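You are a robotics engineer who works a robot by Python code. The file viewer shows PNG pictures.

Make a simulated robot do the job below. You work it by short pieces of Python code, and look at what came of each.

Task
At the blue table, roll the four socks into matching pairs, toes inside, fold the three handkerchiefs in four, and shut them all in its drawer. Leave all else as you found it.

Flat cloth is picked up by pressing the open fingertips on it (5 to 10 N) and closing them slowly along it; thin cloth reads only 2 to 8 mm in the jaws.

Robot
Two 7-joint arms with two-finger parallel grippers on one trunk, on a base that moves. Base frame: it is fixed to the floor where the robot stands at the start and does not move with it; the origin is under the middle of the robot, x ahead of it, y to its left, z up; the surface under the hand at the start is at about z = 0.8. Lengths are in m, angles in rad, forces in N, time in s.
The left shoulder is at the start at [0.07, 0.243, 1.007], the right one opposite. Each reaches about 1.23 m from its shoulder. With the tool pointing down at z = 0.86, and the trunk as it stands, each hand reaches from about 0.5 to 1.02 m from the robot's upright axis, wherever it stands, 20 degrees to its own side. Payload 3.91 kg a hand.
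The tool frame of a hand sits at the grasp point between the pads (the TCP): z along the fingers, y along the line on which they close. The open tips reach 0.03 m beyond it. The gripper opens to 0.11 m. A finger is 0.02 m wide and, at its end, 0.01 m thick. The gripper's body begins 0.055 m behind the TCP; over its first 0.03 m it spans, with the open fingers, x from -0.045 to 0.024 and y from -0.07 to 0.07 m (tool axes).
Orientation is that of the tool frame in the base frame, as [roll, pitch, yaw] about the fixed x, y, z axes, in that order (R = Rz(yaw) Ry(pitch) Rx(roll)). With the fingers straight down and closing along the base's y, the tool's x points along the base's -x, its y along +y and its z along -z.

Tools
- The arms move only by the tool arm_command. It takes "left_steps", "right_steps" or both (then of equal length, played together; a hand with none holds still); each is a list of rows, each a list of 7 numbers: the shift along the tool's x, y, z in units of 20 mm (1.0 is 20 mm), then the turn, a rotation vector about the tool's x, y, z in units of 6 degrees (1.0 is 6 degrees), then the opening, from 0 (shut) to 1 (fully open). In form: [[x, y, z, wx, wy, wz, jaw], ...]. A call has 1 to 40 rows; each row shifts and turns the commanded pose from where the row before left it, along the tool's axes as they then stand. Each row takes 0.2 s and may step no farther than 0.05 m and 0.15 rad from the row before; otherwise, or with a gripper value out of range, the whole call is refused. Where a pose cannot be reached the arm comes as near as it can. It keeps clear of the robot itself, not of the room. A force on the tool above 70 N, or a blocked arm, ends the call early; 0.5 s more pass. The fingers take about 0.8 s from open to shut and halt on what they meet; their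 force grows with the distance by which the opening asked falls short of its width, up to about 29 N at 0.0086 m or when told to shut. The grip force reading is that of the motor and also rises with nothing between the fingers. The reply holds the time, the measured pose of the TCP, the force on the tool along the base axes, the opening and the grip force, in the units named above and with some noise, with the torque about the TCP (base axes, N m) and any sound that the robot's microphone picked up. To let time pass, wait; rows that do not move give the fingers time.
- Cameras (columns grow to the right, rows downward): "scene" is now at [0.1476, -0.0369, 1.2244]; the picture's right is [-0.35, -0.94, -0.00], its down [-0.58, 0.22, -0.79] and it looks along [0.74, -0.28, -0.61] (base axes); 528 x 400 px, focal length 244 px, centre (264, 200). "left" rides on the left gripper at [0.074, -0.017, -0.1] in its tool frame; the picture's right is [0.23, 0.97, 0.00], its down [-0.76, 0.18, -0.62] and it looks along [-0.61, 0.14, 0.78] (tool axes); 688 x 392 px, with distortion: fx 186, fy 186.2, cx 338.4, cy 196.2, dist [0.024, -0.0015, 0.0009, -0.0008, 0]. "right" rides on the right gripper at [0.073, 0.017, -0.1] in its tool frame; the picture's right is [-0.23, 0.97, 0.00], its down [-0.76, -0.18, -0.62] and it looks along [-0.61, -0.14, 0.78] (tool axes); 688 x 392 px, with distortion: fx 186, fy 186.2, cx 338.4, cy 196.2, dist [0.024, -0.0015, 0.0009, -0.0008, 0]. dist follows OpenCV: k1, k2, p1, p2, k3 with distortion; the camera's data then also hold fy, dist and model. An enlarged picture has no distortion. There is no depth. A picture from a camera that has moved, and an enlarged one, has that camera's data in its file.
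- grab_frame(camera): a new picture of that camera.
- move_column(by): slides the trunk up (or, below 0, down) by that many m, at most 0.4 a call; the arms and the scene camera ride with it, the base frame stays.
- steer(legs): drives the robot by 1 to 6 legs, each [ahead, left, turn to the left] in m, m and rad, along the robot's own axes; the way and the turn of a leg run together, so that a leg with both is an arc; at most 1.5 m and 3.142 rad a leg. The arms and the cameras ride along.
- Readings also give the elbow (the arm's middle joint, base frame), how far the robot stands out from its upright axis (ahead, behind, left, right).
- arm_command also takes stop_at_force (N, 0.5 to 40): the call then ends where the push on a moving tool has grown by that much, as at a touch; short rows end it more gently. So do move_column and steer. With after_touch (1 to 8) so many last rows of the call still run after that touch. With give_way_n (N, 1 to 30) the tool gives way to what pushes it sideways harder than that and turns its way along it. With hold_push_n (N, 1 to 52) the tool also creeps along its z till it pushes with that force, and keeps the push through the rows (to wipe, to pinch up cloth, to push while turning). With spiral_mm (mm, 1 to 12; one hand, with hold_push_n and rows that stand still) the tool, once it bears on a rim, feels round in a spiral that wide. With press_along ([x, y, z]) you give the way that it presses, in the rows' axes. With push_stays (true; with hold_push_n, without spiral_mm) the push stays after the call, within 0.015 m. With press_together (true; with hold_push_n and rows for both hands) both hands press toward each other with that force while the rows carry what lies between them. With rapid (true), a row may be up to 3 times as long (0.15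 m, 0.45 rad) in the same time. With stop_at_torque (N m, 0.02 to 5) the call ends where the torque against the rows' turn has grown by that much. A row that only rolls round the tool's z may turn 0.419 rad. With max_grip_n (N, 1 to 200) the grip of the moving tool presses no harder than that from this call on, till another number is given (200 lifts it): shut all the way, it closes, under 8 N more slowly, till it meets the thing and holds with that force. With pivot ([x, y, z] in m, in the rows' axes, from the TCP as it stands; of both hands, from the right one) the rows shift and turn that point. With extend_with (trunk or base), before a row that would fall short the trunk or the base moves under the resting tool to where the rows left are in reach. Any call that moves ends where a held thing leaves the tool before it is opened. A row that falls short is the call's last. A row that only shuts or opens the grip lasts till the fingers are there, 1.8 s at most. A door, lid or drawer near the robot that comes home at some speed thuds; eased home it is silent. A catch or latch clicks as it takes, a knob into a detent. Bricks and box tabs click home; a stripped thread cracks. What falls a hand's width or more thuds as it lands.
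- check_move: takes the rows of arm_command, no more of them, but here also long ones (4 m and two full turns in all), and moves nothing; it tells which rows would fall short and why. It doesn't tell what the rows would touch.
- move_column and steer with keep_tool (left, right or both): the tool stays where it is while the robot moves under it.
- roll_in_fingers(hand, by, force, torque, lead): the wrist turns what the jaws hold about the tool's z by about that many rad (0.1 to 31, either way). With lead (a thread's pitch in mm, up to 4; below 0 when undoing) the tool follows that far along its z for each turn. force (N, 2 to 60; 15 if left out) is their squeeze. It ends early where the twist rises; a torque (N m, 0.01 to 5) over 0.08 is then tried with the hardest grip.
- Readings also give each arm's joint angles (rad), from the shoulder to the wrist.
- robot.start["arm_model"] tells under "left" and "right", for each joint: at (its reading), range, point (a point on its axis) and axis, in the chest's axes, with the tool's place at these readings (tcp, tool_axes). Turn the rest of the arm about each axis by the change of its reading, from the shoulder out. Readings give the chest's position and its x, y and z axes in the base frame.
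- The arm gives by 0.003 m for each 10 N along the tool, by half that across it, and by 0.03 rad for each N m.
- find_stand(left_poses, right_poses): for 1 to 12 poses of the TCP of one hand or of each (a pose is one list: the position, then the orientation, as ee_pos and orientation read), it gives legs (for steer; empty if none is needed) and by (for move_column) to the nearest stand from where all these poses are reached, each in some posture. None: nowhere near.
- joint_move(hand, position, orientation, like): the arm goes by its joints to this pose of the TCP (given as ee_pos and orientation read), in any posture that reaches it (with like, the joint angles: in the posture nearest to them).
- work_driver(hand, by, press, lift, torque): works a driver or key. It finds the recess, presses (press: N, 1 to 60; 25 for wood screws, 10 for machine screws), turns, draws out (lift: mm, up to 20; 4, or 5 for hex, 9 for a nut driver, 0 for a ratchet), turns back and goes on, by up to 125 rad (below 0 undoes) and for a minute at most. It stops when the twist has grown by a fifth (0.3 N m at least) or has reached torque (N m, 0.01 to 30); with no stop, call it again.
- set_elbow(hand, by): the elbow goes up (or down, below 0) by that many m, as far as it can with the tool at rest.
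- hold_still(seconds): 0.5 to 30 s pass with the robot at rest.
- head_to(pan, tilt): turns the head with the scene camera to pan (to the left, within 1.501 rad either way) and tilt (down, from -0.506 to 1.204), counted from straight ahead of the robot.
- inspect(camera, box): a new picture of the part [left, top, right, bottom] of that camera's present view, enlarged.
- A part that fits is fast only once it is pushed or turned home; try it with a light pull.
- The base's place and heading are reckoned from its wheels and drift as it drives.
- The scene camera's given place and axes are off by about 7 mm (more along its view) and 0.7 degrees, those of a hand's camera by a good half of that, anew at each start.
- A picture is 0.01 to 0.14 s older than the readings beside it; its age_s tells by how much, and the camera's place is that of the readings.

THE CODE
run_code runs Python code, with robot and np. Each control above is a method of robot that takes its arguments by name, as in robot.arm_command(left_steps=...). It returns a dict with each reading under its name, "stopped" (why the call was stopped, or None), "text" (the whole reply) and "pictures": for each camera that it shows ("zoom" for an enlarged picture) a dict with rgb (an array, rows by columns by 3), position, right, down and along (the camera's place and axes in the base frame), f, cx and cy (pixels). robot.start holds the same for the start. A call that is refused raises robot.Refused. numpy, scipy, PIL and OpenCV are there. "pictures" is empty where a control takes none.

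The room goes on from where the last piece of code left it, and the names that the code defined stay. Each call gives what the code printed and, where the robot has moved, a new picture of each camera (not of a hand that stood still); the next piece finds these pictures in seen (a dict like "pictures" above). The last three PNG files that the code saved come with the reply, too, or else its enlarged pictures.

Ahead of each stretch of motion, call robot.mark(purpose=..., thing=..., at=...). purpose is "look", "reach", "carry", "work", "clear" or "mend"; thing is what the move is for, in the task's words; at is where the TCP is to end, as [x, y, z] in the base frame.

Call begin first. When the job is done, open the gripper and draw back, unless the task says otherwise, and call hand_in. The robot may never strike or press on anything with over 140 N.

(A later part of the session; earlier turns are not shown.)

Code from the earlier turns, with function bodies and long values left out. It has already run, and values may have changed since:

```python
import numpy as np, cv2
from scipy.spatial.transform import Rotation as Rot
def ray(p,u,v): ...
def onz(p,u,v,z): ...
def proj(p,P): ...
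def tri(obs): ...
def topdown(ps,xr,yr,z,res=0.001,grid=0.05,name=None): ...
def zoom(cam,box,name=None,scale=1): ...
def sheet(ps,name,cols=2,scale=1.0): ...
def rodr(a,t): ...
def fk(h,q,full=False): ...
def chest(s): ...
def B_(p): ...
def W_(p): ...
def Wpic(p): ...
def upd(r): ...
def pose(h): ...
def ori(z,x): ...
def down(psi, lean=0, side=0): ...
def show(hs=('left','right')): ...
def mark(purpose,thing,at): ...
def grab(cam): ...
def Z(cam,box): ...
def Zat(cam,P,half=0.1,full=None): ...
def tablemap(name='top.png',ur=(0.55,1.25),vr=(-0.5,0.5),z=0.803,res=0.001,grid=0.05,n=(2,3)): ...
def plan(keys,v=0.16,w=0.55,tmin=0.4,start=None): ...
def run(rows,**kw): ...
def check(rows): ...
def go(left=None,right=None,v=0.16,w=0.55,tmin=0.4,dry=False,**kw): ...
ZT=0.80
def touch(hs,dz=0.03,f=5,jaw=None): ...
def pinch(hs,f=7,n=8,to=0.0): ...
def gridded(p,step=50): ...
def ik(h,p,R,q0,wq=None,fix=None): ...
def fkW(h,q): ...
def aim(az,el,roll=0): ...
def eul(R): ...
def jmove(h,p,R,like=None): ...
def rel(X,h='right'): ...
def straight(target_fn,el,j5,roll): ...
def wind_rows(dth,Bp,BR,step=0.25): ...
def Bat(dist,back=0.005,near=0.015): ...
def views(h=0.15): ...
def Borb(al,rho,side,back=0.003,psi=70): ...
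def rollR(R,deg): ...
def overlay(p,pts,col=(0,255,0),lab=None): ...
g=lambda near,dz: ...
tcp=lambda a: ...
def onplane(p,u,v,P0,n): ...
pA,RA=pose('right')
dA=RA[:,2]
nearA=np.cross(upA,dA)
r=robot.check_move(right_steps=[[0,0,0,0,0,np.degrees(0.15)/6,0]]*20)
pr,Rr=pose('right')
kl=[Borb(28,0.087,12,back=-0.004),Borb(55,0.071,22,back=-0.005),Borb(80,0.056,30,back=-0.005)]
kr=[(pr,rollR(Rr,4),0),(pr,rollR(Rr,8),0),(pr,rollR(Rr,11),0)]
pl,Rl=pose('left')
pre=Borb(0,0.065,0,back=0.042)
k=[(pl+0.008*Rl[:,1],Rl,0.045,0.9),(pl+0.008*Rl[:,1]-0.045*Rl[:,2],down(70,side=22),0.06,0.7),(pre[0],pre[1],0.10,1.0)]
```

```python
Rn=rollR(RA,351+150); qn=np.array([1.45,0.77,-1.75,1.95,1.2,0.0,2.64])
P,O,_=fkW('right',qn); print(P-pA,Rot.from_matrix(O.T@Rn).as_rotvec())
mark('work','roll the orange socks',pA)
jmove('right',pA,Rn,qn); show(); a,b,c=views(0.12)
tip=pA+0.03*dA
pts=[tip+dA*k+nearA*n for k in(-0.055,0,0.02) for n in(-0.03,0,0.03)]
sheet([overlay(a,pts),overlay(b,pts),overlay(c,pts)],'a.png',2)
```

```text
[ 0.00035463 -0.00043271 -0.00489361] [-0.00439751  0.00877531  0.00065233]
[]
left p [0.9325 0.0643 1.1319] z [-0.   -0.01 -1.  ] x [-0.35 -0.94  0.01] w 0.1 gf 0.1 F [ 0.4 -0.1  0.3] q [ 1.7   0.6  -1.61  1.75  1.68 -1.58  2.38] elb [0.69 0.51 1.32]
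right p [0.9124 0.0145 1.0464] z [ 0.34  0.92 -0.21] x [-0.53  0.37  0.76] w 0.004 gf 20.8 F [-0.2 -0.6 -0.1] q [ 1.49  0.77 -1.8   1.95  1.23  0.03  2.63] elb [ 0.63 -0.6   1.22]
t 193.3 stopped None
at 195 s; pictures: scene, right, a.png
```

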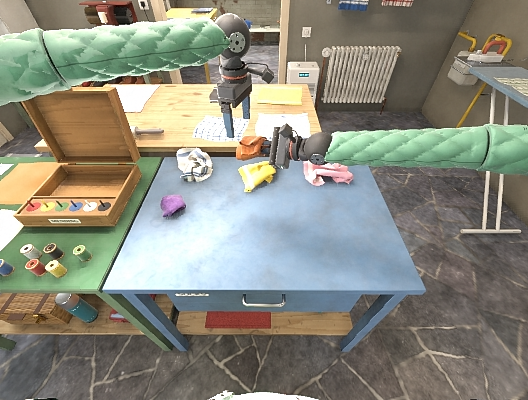

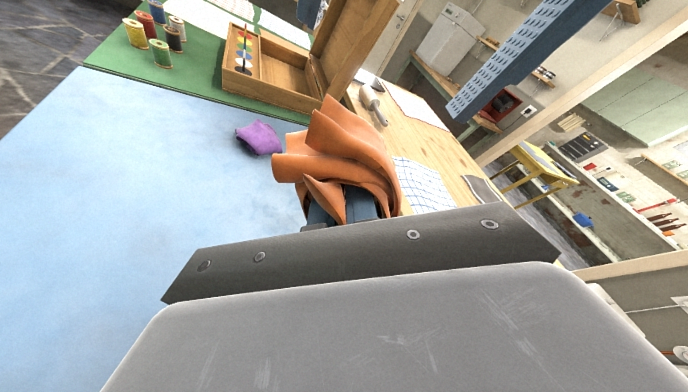

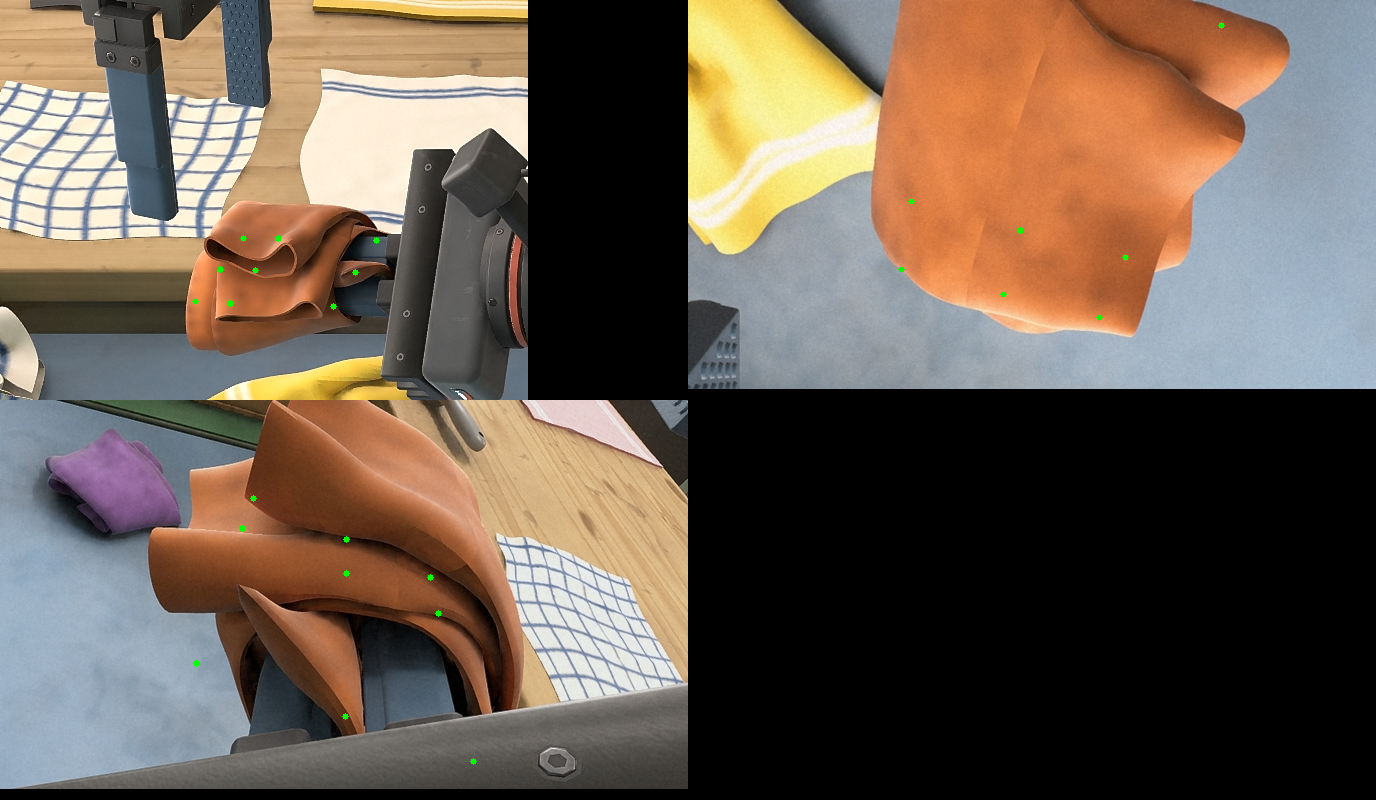

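```python
Rb=down(69,side=-25); gc=tip+0.0145*dA
g=lambda y,dz: gc+y*Rb[:,1]+(dz-0.03)*Rb[:,2]
mark('reach','orange roll',g(0,0.018))
k=[(g(-0.004,-0.035),Rb,0.086,1.0),(g(-0.004,0.018),Rb,0.08,0.9),(g(0,0.018),Rb,0.04,0.6),(g(0,0.018),Rb,0.0,1.0),(None,None,0.0,0.4)]
go(left=k,dry=True)
go(left=k); show(); a,b,c=views(0.12)
```

```text
20 rows; every row is in reach
["left joints allow a turn about the tool's z of: [5.236, -1.047]"]
left p [0.9329 0.0556 1.0485] z [-0.4   0.15 -0.9 ] x [-0.35 -0.94 -0.  ] w 0.0077 gf 23.7 F [0.8 8.6 2. ] q [ 1.66  0.46 -1.75  1.52  1.93 -1.77  2.28] elb [0.72 0.44 1.29]
right p [0.9126 0.0112 1.0458] z [ 0.35  0.91 -0.21] x [-0.53  0.37  0.76] w 0.004 gf 20.5 F [-1.3 -9.6 -2.4] q [ 1.48  0.77 -1.78  1.95  1.24  0.02  2.62] elb [ 0.63 -0.6   1.21]
t 200.1 stopped None
at 200 s; pictures: scene, right, left, a.png
```

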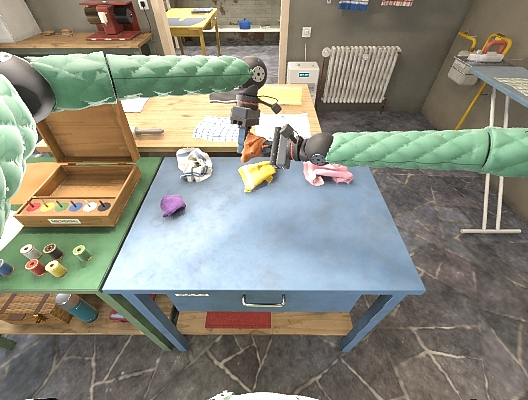

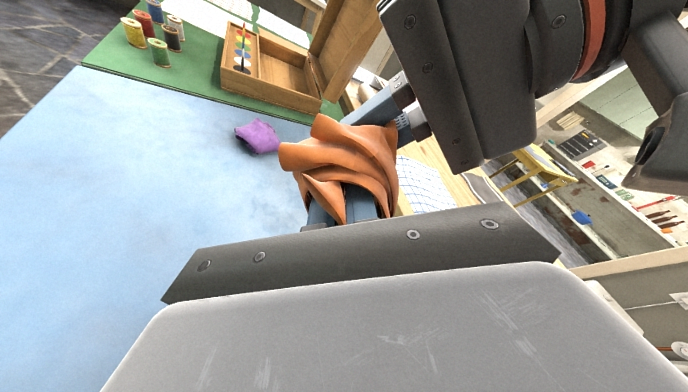

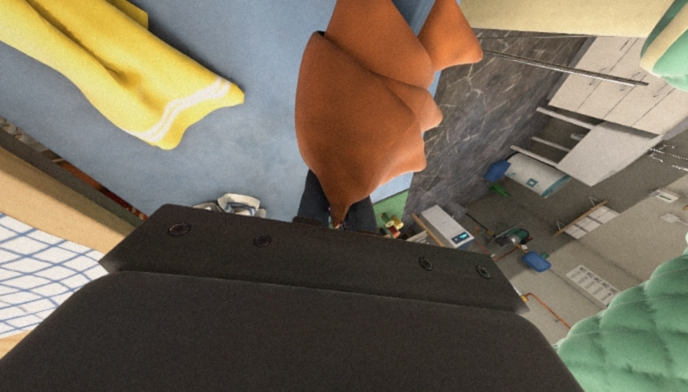

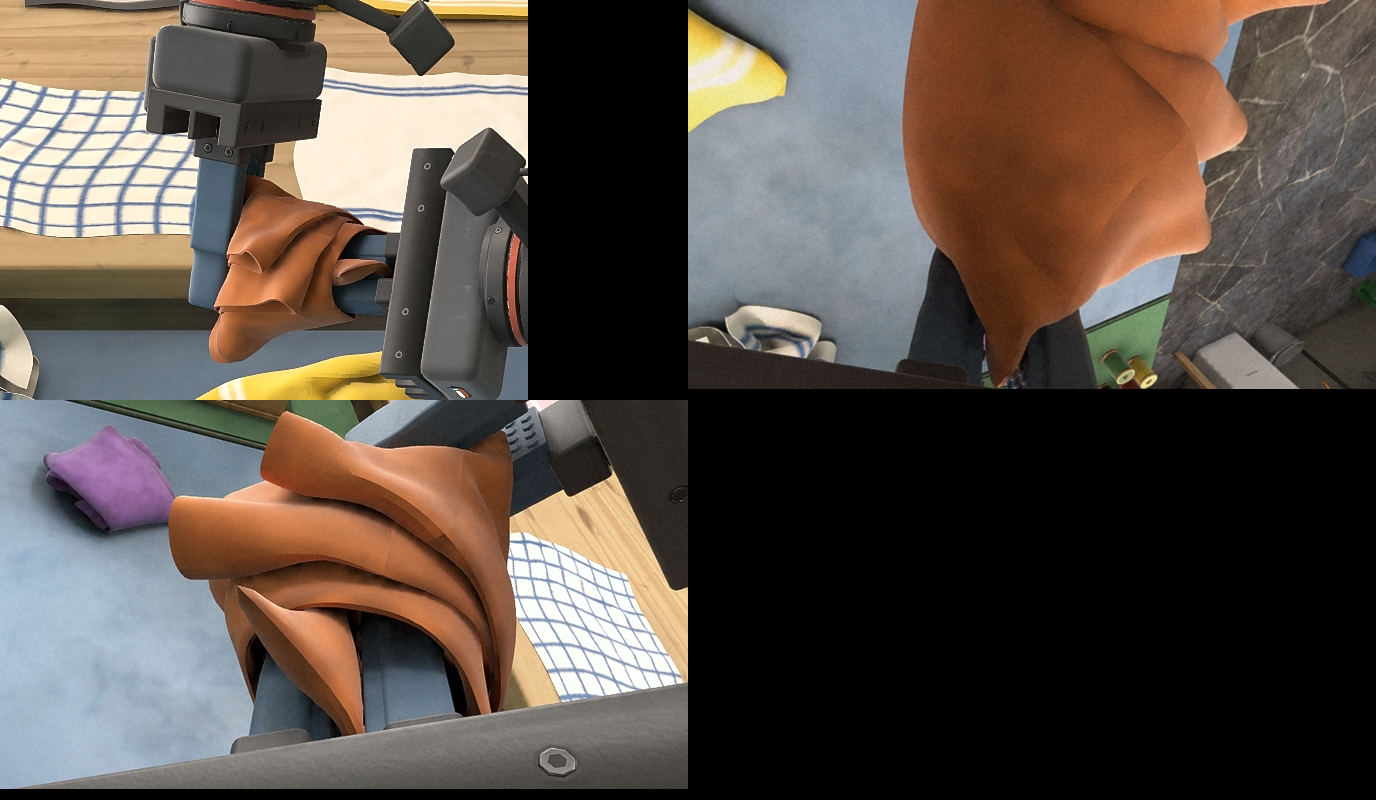

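```python
pl,Rl=pose('left')
mark('work','slide the orange roll off the fingers',pl+0.1*dA)
run({'right':[[0,0,0,0,0,0,0.0095/0.11]]*3}); show(['right'])
go(left=[(pl+0.045*dA,Rl,0.0,1.6)]); show(); a,b,c=views(0.13)
```

```text
["right joints allow a turn about the tool's z of: [1.92, -6.283]"]
right p [0.9119 0.0114 1.046 ] z [ 0.35  0.91 -0.21] x [-0.53  0.38  0.76] w 0.009 gf 0.1 F [-2.7 -9.  -2.4] q [ 1.47  0.77 -1.77  1.96  1.24  0.01  2.62] elb [ 0.62 -0.6   1.21]
t 201.4 stopped None
["left joints allow a turn about the tool's z of: [5.236, -0.873]"]
left p [0.9481 0.0945 1.039 ] z [-0.39  0.16 -0.9 ] x [-0.36 -0.93 -0.01] w 0.0069 gf 20.5 F [-0.3 -0.5  0. ] q [ 1.66  0.5  -1.77  1.51  1.91 -1.77  2.22] elb [0.71 0.46 1.29]
right p [0.9126 0.0148 1.0465] z [ 0.34  0.92 -0.21] x [-0.53  0.37  0.76] w 0.0086 gf 0.0 F [-0.6 -0.5 -0.1] q [ 1.49  0.76 -1.8   1.95  1.24  0.03  2.62] elb [ 0.63 -0.6   1.22]
t 204.2 stopped None
at 205 s; pictures: scene, right, left, a.png
```

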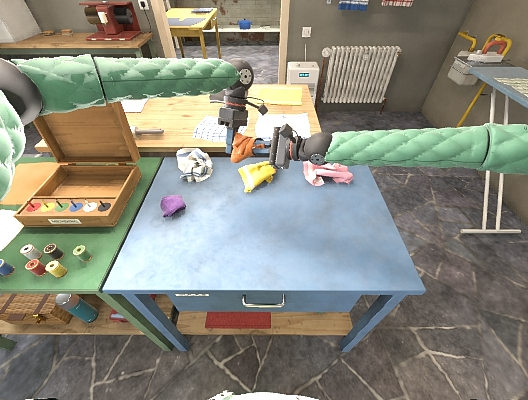

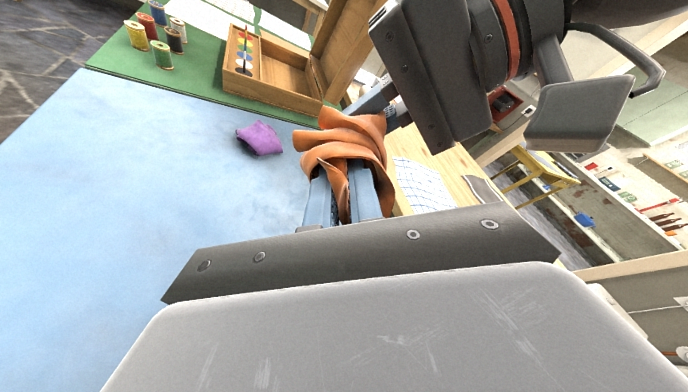

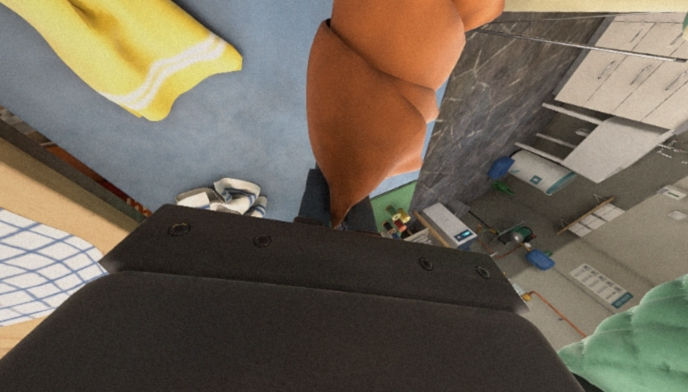

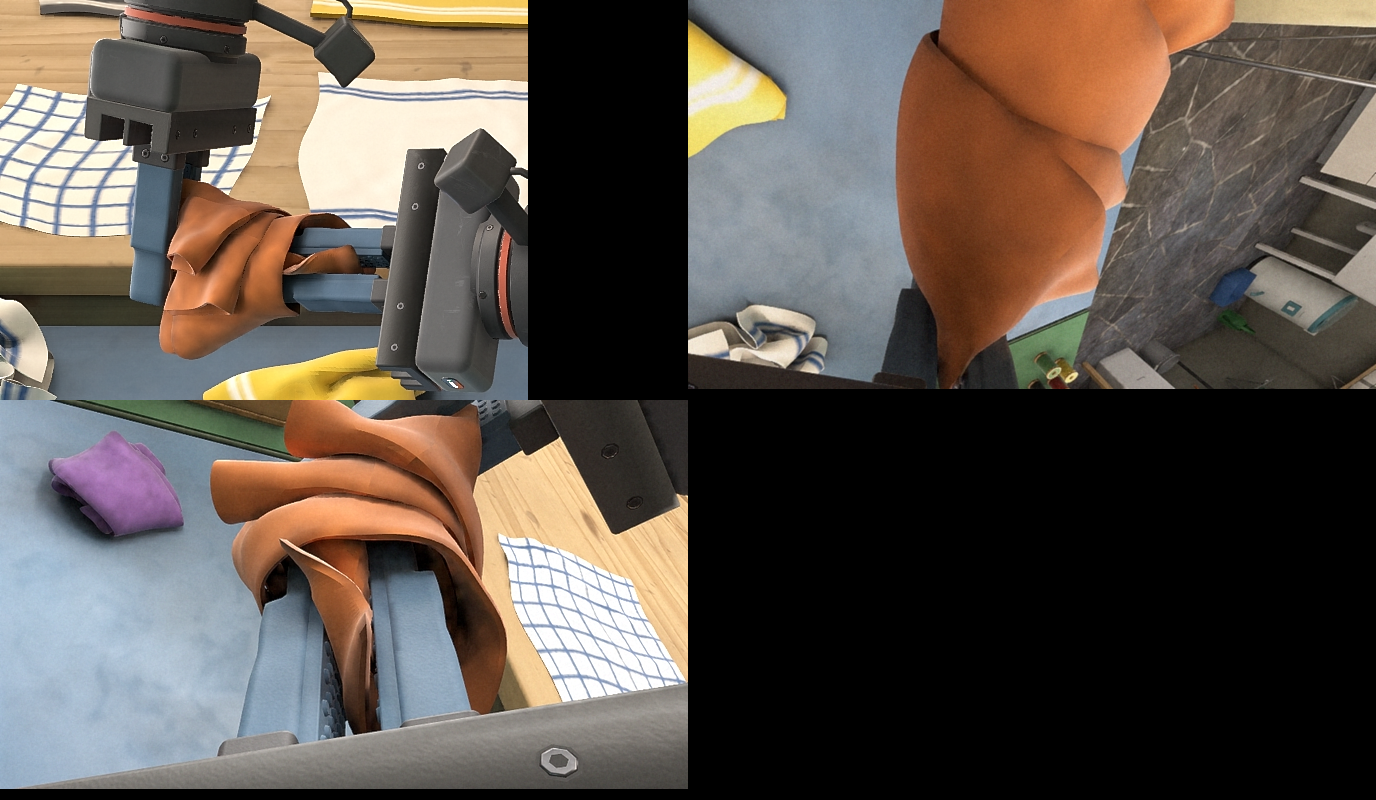

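```python
pr,Rr=pose('right')
go(left=[(pl+0.085*dA,Rl,0.0,1.6)],right=[(pr,rollR(Rr,-25),0.0095,1.6)]); show(); 
pl2,_=pose('left')
a=Zat('scene',(pl2+pr)/2,0.13); b=Zat('left',pr+0.04*dA,0.08); c=Zat('right',pr+0.04*dA,0.08); sheet([a,b,c],'a.png',2)
```

```text
["left joints allow a turn about the tool's z of: [5.061, -0.873]", "right joints allow a turn about the tool's z of: [0.873, -6.283]"]
left p [0.9627 0.1337 1.0306] z [-0.4   0.15 -0.91] x [-0.36 -0.93  0.  ] w 0.0069 gf 21.0 F [ 0.2 -0.7  0.1] q [ 1.65  0.54 -1.77  1.48  1.88 -1.78  2.15] elb [0.7  0.48 1.29]
right p [0.9133 0.0142 1.0468] z [ 0.35  0.91 -0.21] x [-0.81  0.4   0.43] w 0.0086 gf 0.0 F [-0.5 -0.8  0.2] q [ 1.47  0.77 -1.77  1.95  1.03  0.01  2.38] elb [ 0.63 -0.6   1.21]
t 206.5 stopped None
at 207 s; pictures: scene, right, left, a.png
```

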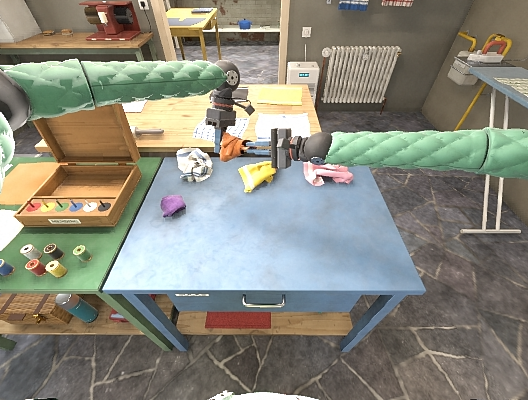

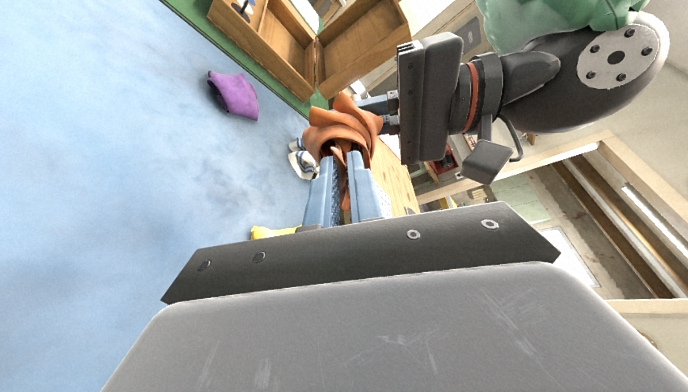

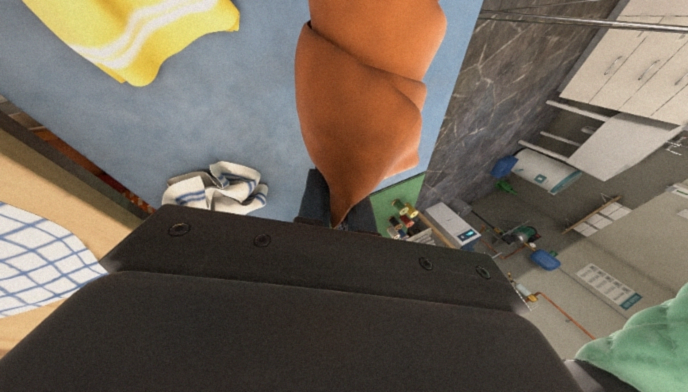

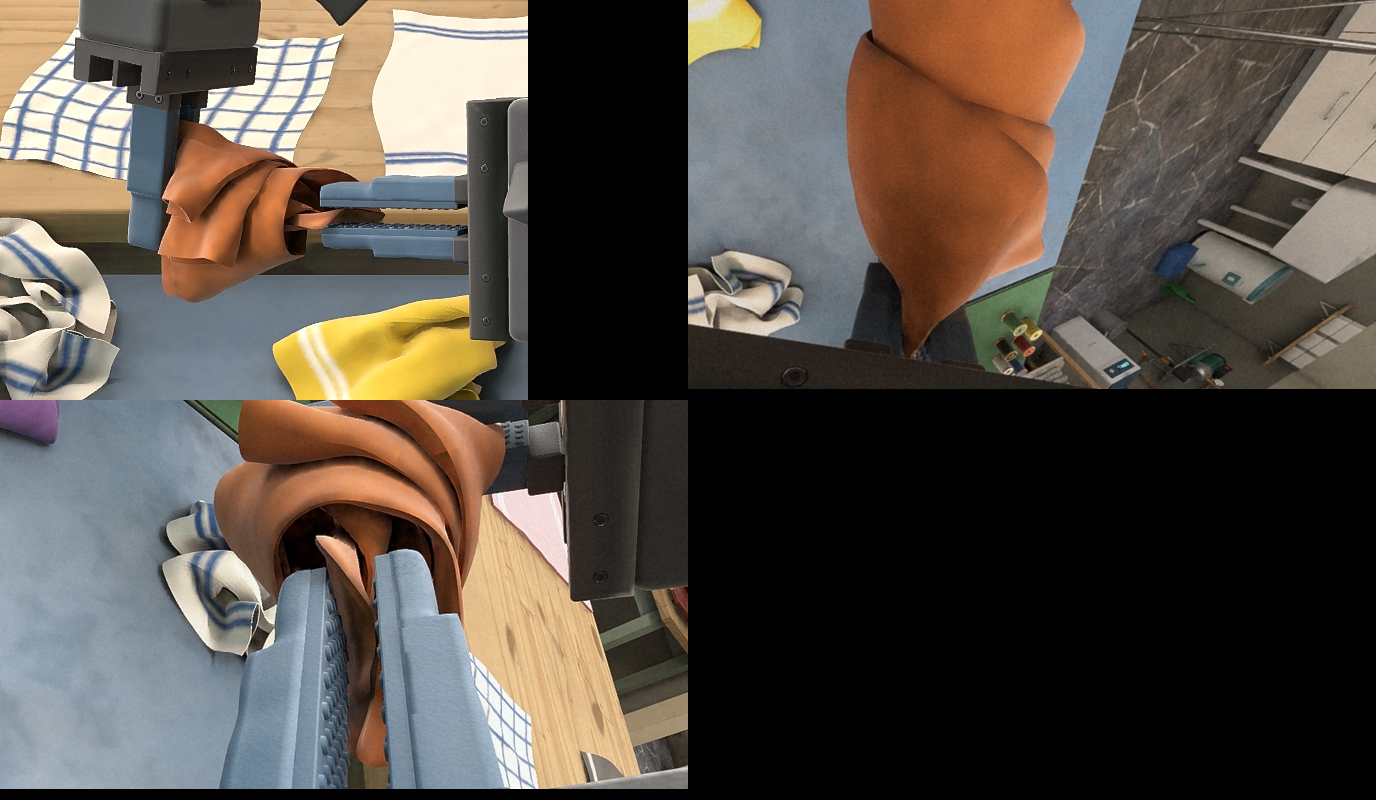

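```python
pr,Rr=pose('right')
mark('mend','toe of the orange roll',pl+0.04*dA)
run({'right':[[0,0,0,0,0,0,0.0]]*3}); show(['right'])
go(left=[(pl+0.04*dA,Rl,0.0,1.6)],right=[(pr,rollR(Rr,20),0.0,1.6)]); show()
pl2,_=pose('left')
a=Zat('scene',(pl2+pr)/2,0.13); b=Zat('left',pr+0.02*dA,0.08); c=Zat('right',pr+0.02*dA,0.08); sheet([a,b,c],'a.png',2)
```

```text
["right joints allow a turn about the tool's z of: [0.873, -6.283]"]
right p [0.9124 0.0145 1.0467] z [ 0.35  0.91 -0.21] x [-0.81  0.4   0.43] w 0.0026 gf 15.0 F [-0.3 -0.8  0.3] q [ 1.47  0.77 -1.76  1.95  1.03  0.01  2.38] elb [ 0.63 -0.6   1.21]
t 212.4 stopped None
["left joints allow a turn about the tool's z of: [5.236, -0.873]", "right joints allow a turn about the tool's z of: [0.524, -6.283]"]
left p [0.9473 0.0918 1.0407] z [-0.4   0.15 -0.9 ] x [-0.35 -0.94  0.  ] w 0.0069 gf 20.4 F [ 0.6  0.8 -0.1] q [ 1.66  0.49 -1.77  1.5   1.92 -1.77  2.22] elb [0.71 0.46 1.29]
right p [0.9135 0.0136 1.0473] z [ 0.35  0.91 -0.21] x [-0.6   0.39  0.7 ] w 0.0026 gf 14.6 F [-0.8 -1.3  0.1] q [ 1.46  0.77 -1.76  1.95  1.22  0.01  2.54] elb [ 0.63 -0.6   1.21]
t 214.4 stopped None
at 216 s; pictures: scene, right, left, a.png
```

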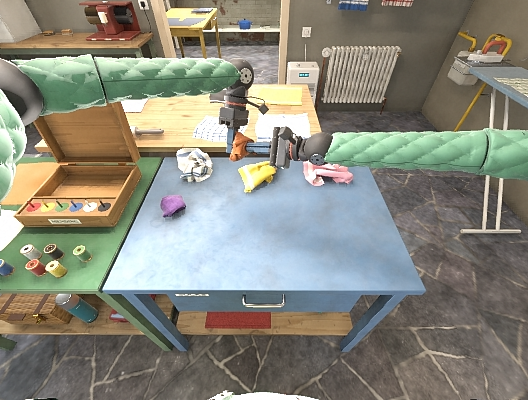

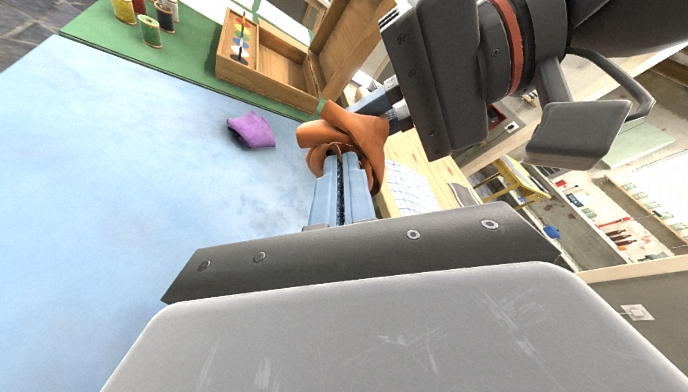

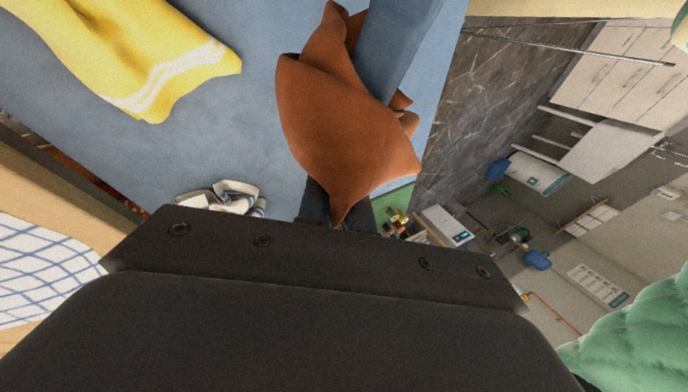

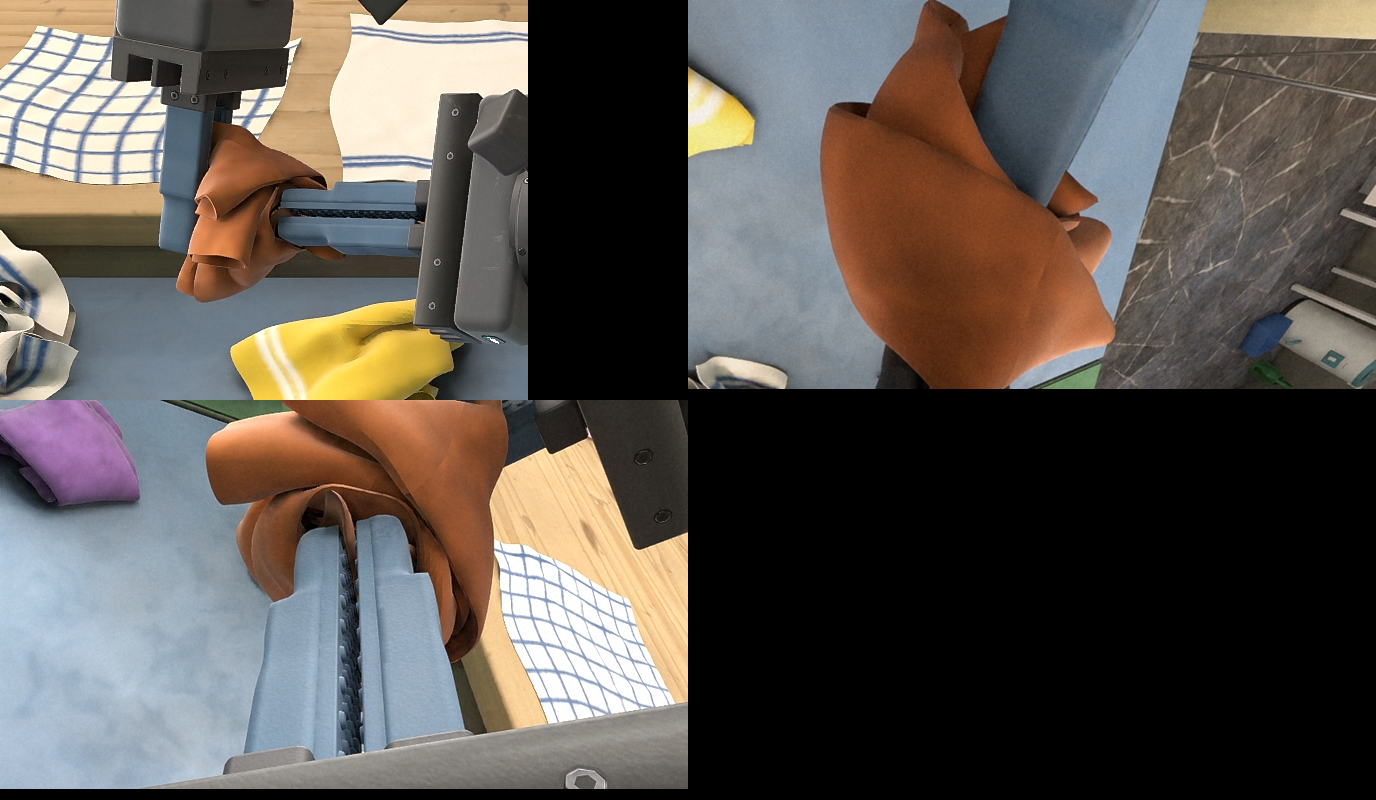

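```python
mark('work','slide the orange roll off the fingers',pl+0.1*dA)
run({'right':[[0,0,0,0,0,0,0.013/0.11]]*2})
go(left=[(pl+0.095*dA,Rl,0.0,1.4)]); show()
pl2,_=pose('left'); pr,Rr=pose('right')
a=Zat('scene',pl2-0.03*dA,0.1); b=Zat('left',pl2-0.04*dA,0.1); c=Zat('right',pl2-0.05*dA,0.08); sheet([a,b,c],'a.png',2)
```

```text
["right joints allow a turn about the tool's z of: [0.524, -6.283]"]
["left joints allow a turn about the tool's z of: [5.061, -0.873]"]
left p [0.9652 0.1427 1.0292] z [-0.4   0.15 -0.9 ] x [-0.36 -0.93 -0.  ] w 0.0069 gf 20.8 F [ 0.1 -0.4 -0.1] q [ 1.66  0.55 -1.79  1.48  1.88 -1.77  2.13] elb [0.7  0.49 1.29]
right p [0.9134 0.0142 1.047 ] z [ 0.35  0.91 -0.21] x [-0.59  0.39  0.71] w 0.0125 gf 0.0 F [-0.3 -0.8 -0.1] q [ 1.48  0.77 -1.78  1.95  1.22  0.02  2.55] elb [ 0.63 -0.6   1.21]
t 218.7 stopped None
at 220 s; pictures: scene, right, left, a.png
```

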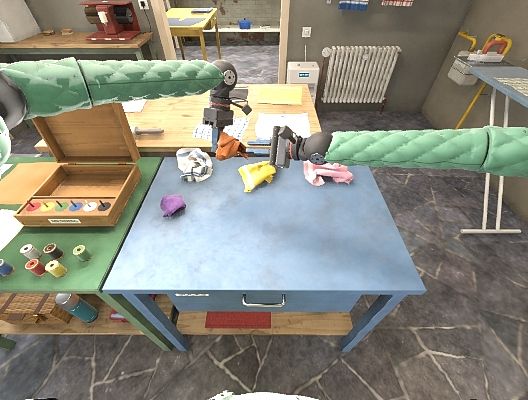

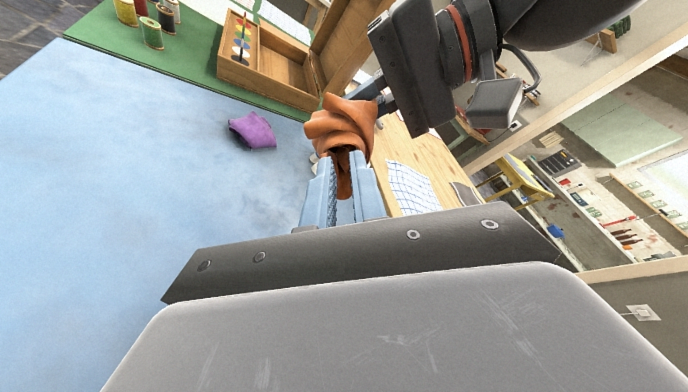

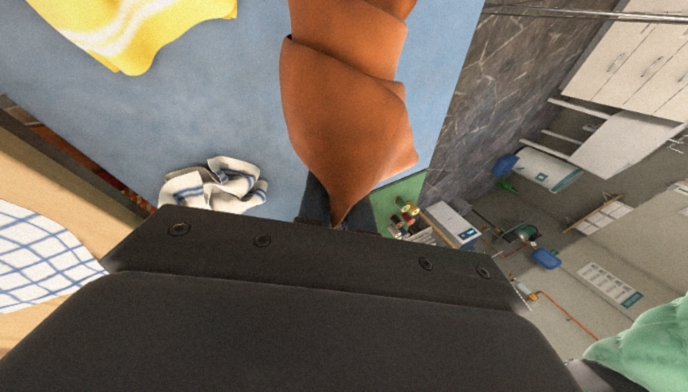

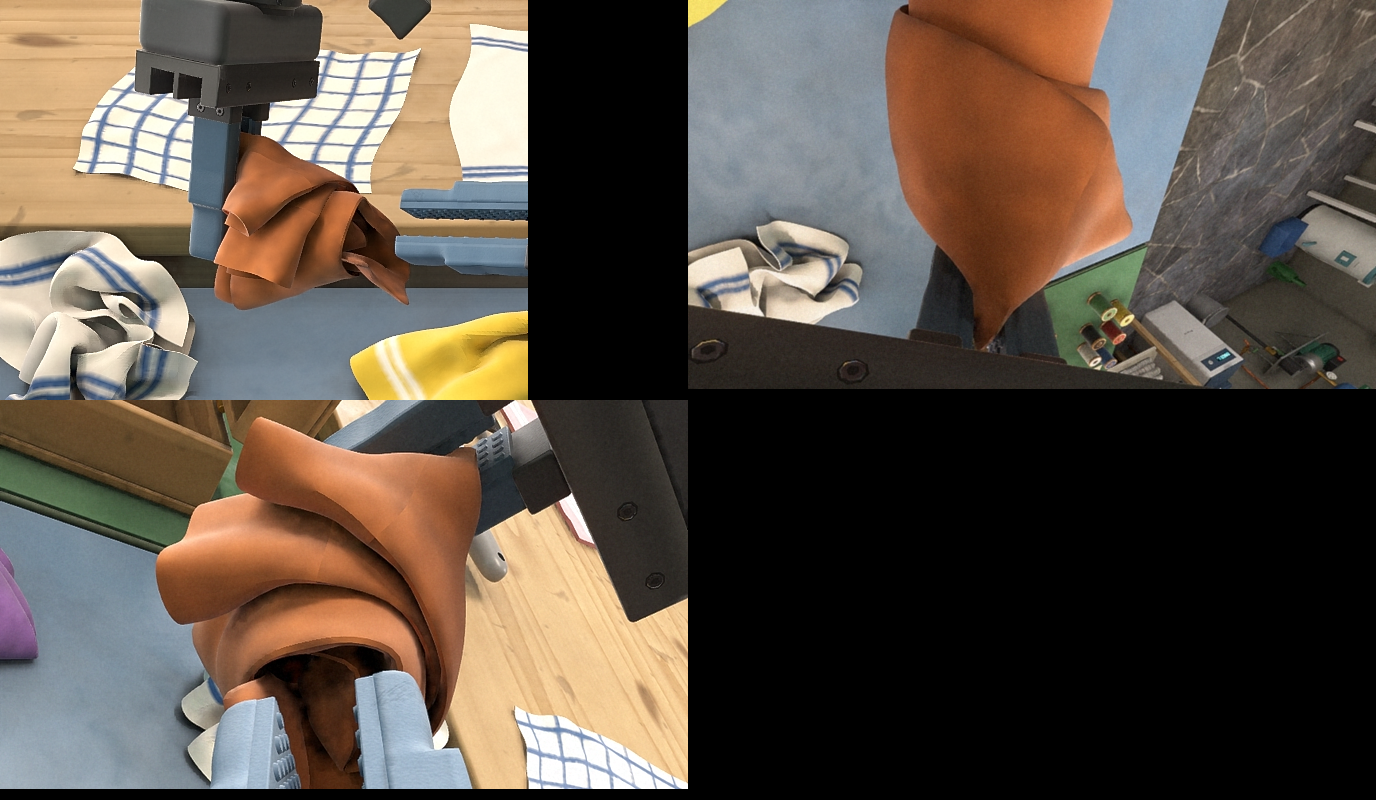

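```python
Rd=down(65,side=38); nd=down(65)[:,1]
ax=np.array([0.765,0.355,ZT+0.029])
tcp=lambda a:a-0.012*Rd[:,2]
mark('carry','orange roll',tcp(ax))
k=[(np.array([0.88,0.27,1.0]),down(67,side=5),0.0),(tcp(ax-0.025*nd+[0,0,0.055]),Rd,0.0),(tcp(ax),Rd,0.0,0.9)]
go(left=k,dry=True)
go(left=k); show(['left'])
v1=[Zat('scene',ax-[0.02,0.04,0],0.1),Zat('right',ax-[0.02,0.04,0],0.1)]
pl,Rl=pose('left')
p1=pl-0.008*Rl[:,1]; p2=p1-0.032*Rl[:,0]+[0,0,0.008]
mark('clear','orange roll',[0.74,0.38,0.94])
k=[(p1,Rl,0.04,1.0),(p2,Rl,0.045,0.7),(np.array([0.76,0.39,0.94]),down(50,side=15),0.05,1.0)]
go(left=k); show(['left'])
sheet(v1+[Zat('scene',ax-[0.02,0.04,0],0.07),Zat('right',ax-[0.02,0.04,0],0.09),Zat('left',ax-[0.02,0.04,0],0.12)],'a.png',2)
```

```text
15 rows; every row is in reach
["left joints allow a turn about the tool's z of: [5.76, -0.524]"]
left p [0.758  0.3585 0.8384] z [ 0.56 -0.25 -0.79] x [-0.42 -0.91 -0.  ] w 0.0064 gf 19.2 F [ 0.3 -0.2  0.6] q [ 1.27  1.36 -1.86  2.23  0.59 -0.65  2.47] elb [0.36 0.76 1.2 ]
t 223.6 stopped None
["left joints allow a turn about the tool's z of: [4.712, -1.222]"]
left p [0.7595 0.3896 0.9412] z [ 0.2  -0.17 -0.96] x [-0.65 -0.76  0.  ] w 0.0498 gf 0.0 F [ 0.2 -0.3  0.4] q [ 1.58  1.37 -1.86  2.2   1.35 -1.08  1.74] elb [0.36 0.76 1.25]
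t 227.9 stopped None
at 228 s; pictures: scene, left, a.png
```

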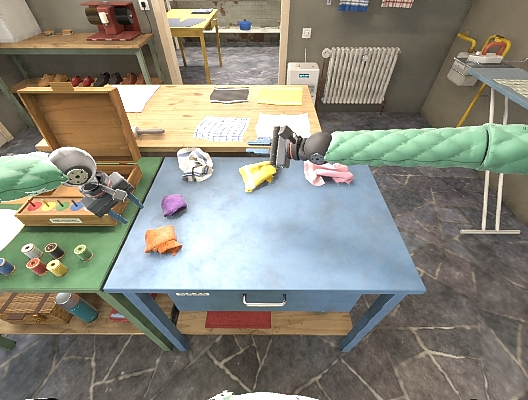

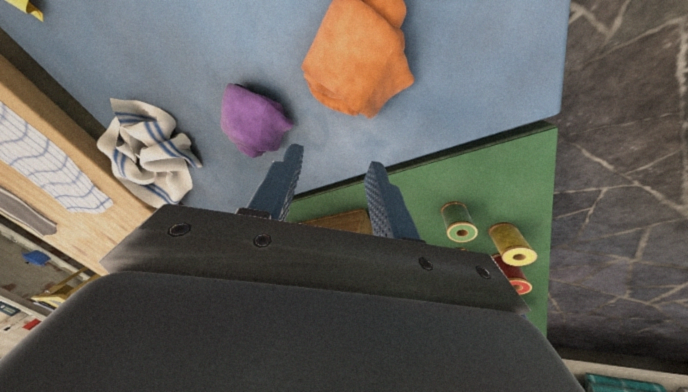

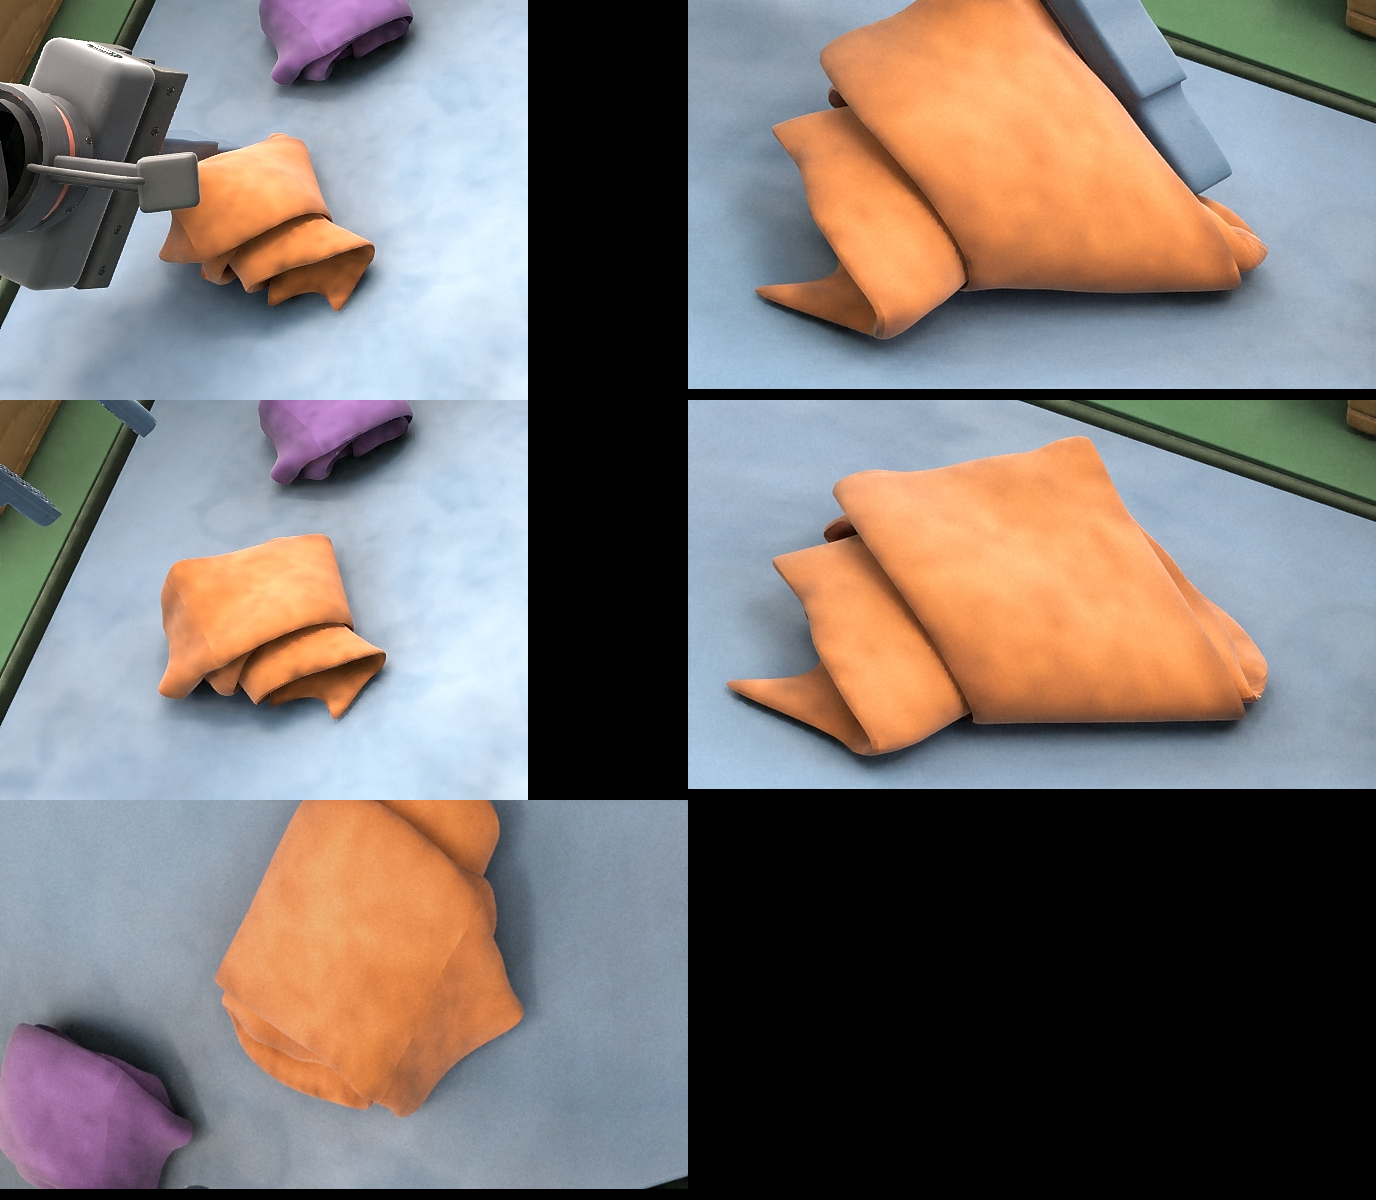

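```python
a=Zat('scene',[0.74,0.33,0.82],0.07); Lp=grab('left'); b=Z('left',[290,0,470,125]); c=Zat('right',[0.73,0.33,0.82],0.08)
sheet([a,b,c],'a.png',2,1.2)
_=topdown([Lp,b],(0.64,0.86),(0.2,0.44),0.815,res=0.0004,grid=0.02,name='tl.png')
_=topdown([a],(0.64,0.86),(0.2,0.44),0.815,res=0.0004,grid=0.02,name='top.png')
```

```text
at 228 s; pictures: a.png, tl.png, top.png
```

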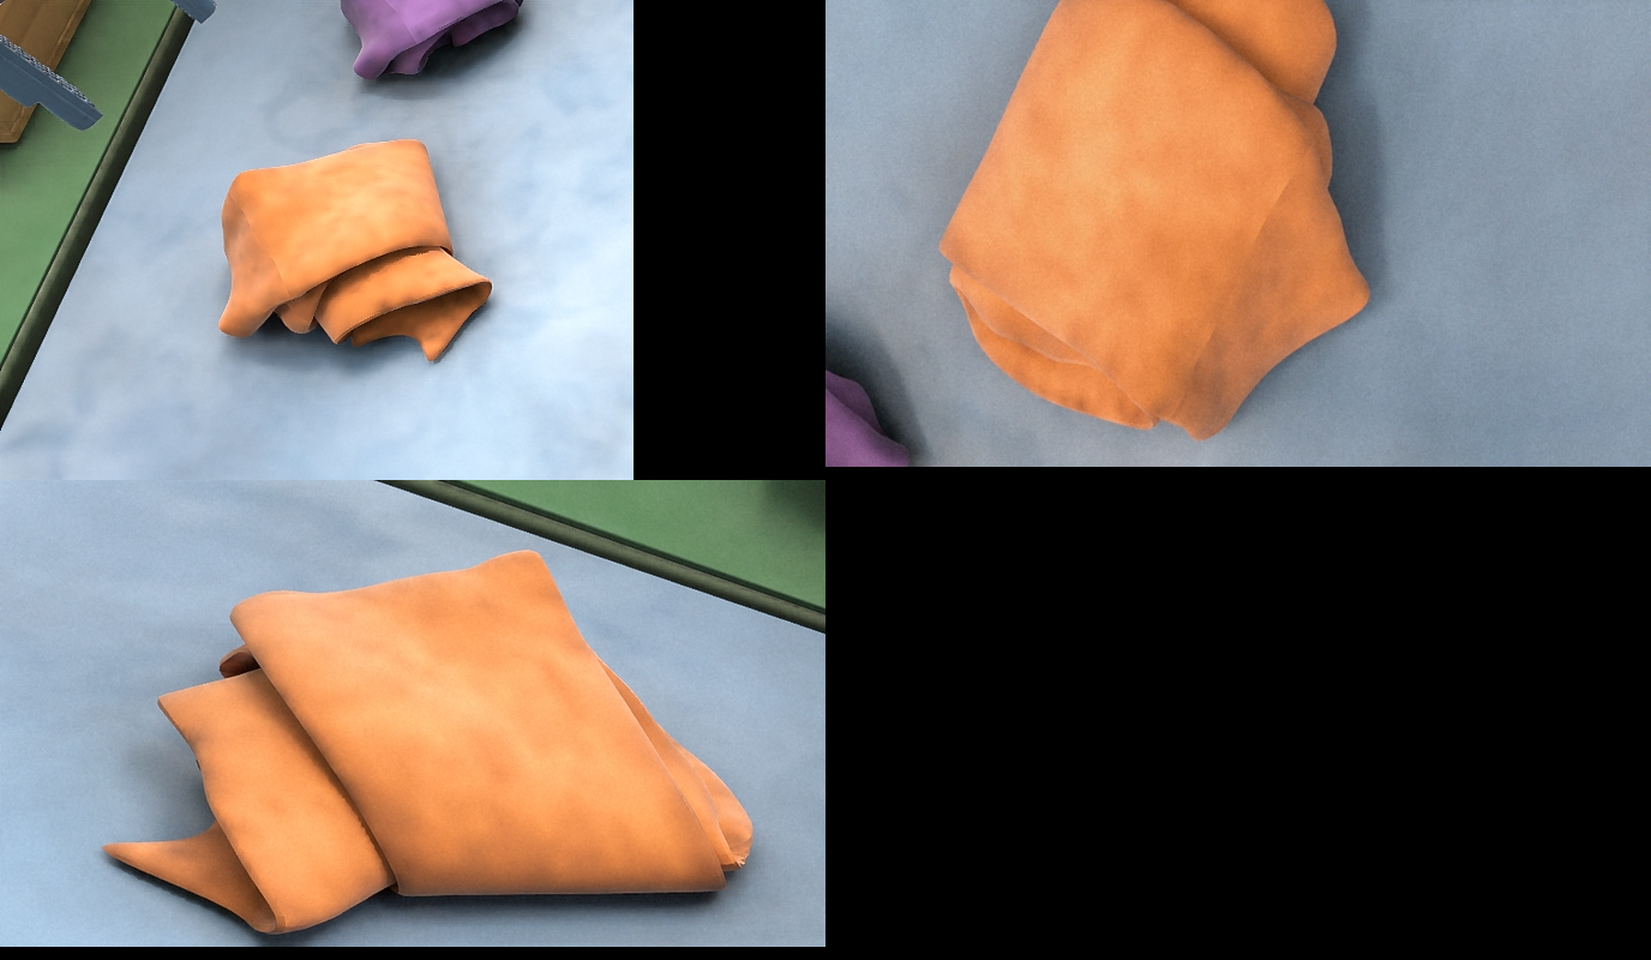

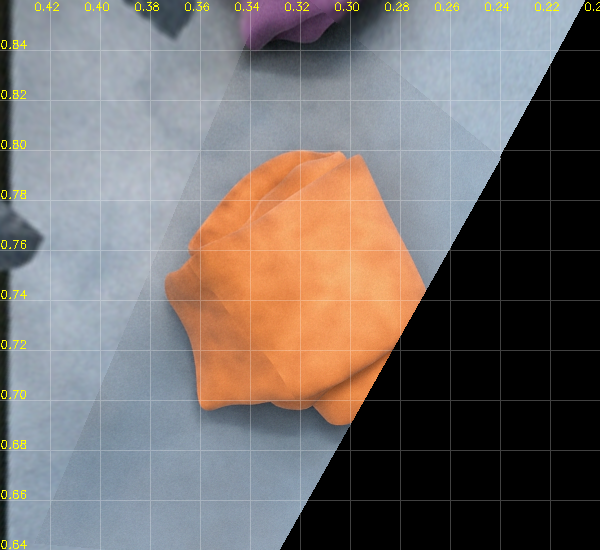

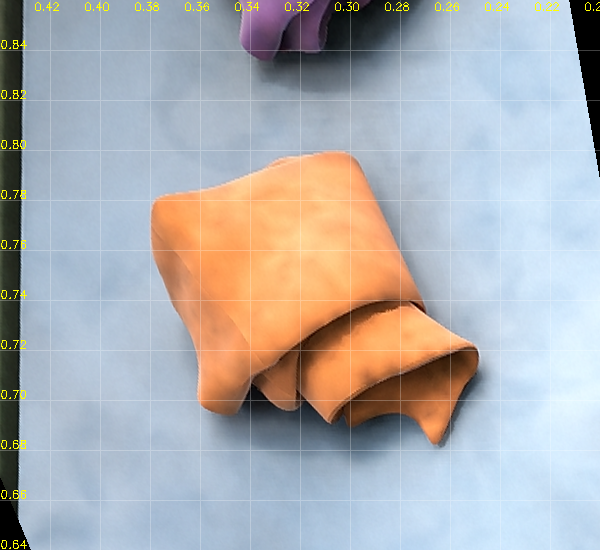

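```python
cc=np.array([0.7455,0.2995]); Rq=down(-60)
mark('mend','toe of the orange roll',[*cc,ZT+0.033])
k=[([0.75,0.32,0.92],down(-30),0.11),([*cc,ZT+0.075],Rq,0.11),([*cc,ZT+0.0335],Rq,0.11,1.0)]
go(left=k,dry=True)
go(left=k,w=0.7); show(['left'])
p,R=pose('left')
sheet([Zat('scene',[*cc,0.82],0.07),Zat('left',[*cc,0.81],0.1),Zat('right',[*cc,0.82],0.1)],'a.png',2)
```

```text
23 rows; every row is in reach
["left joints allow a turn about the tool's z of: [3.142, -2.967]"]
left p [0.7456 0.2993 0.8332] z [-0. -0. -1.] x [-0.5   0.87  0.  ] w 0.1098 gf 0.0 F [ 0.2 -0.3  0.5] q [ 1.52  1.08 -2.01  2.13  1.28 -1.18  0.08] elb [0.51 0.7  1.23]
t 233.0 stopped None
at 233 s; pictures: scene, left, a.png
```

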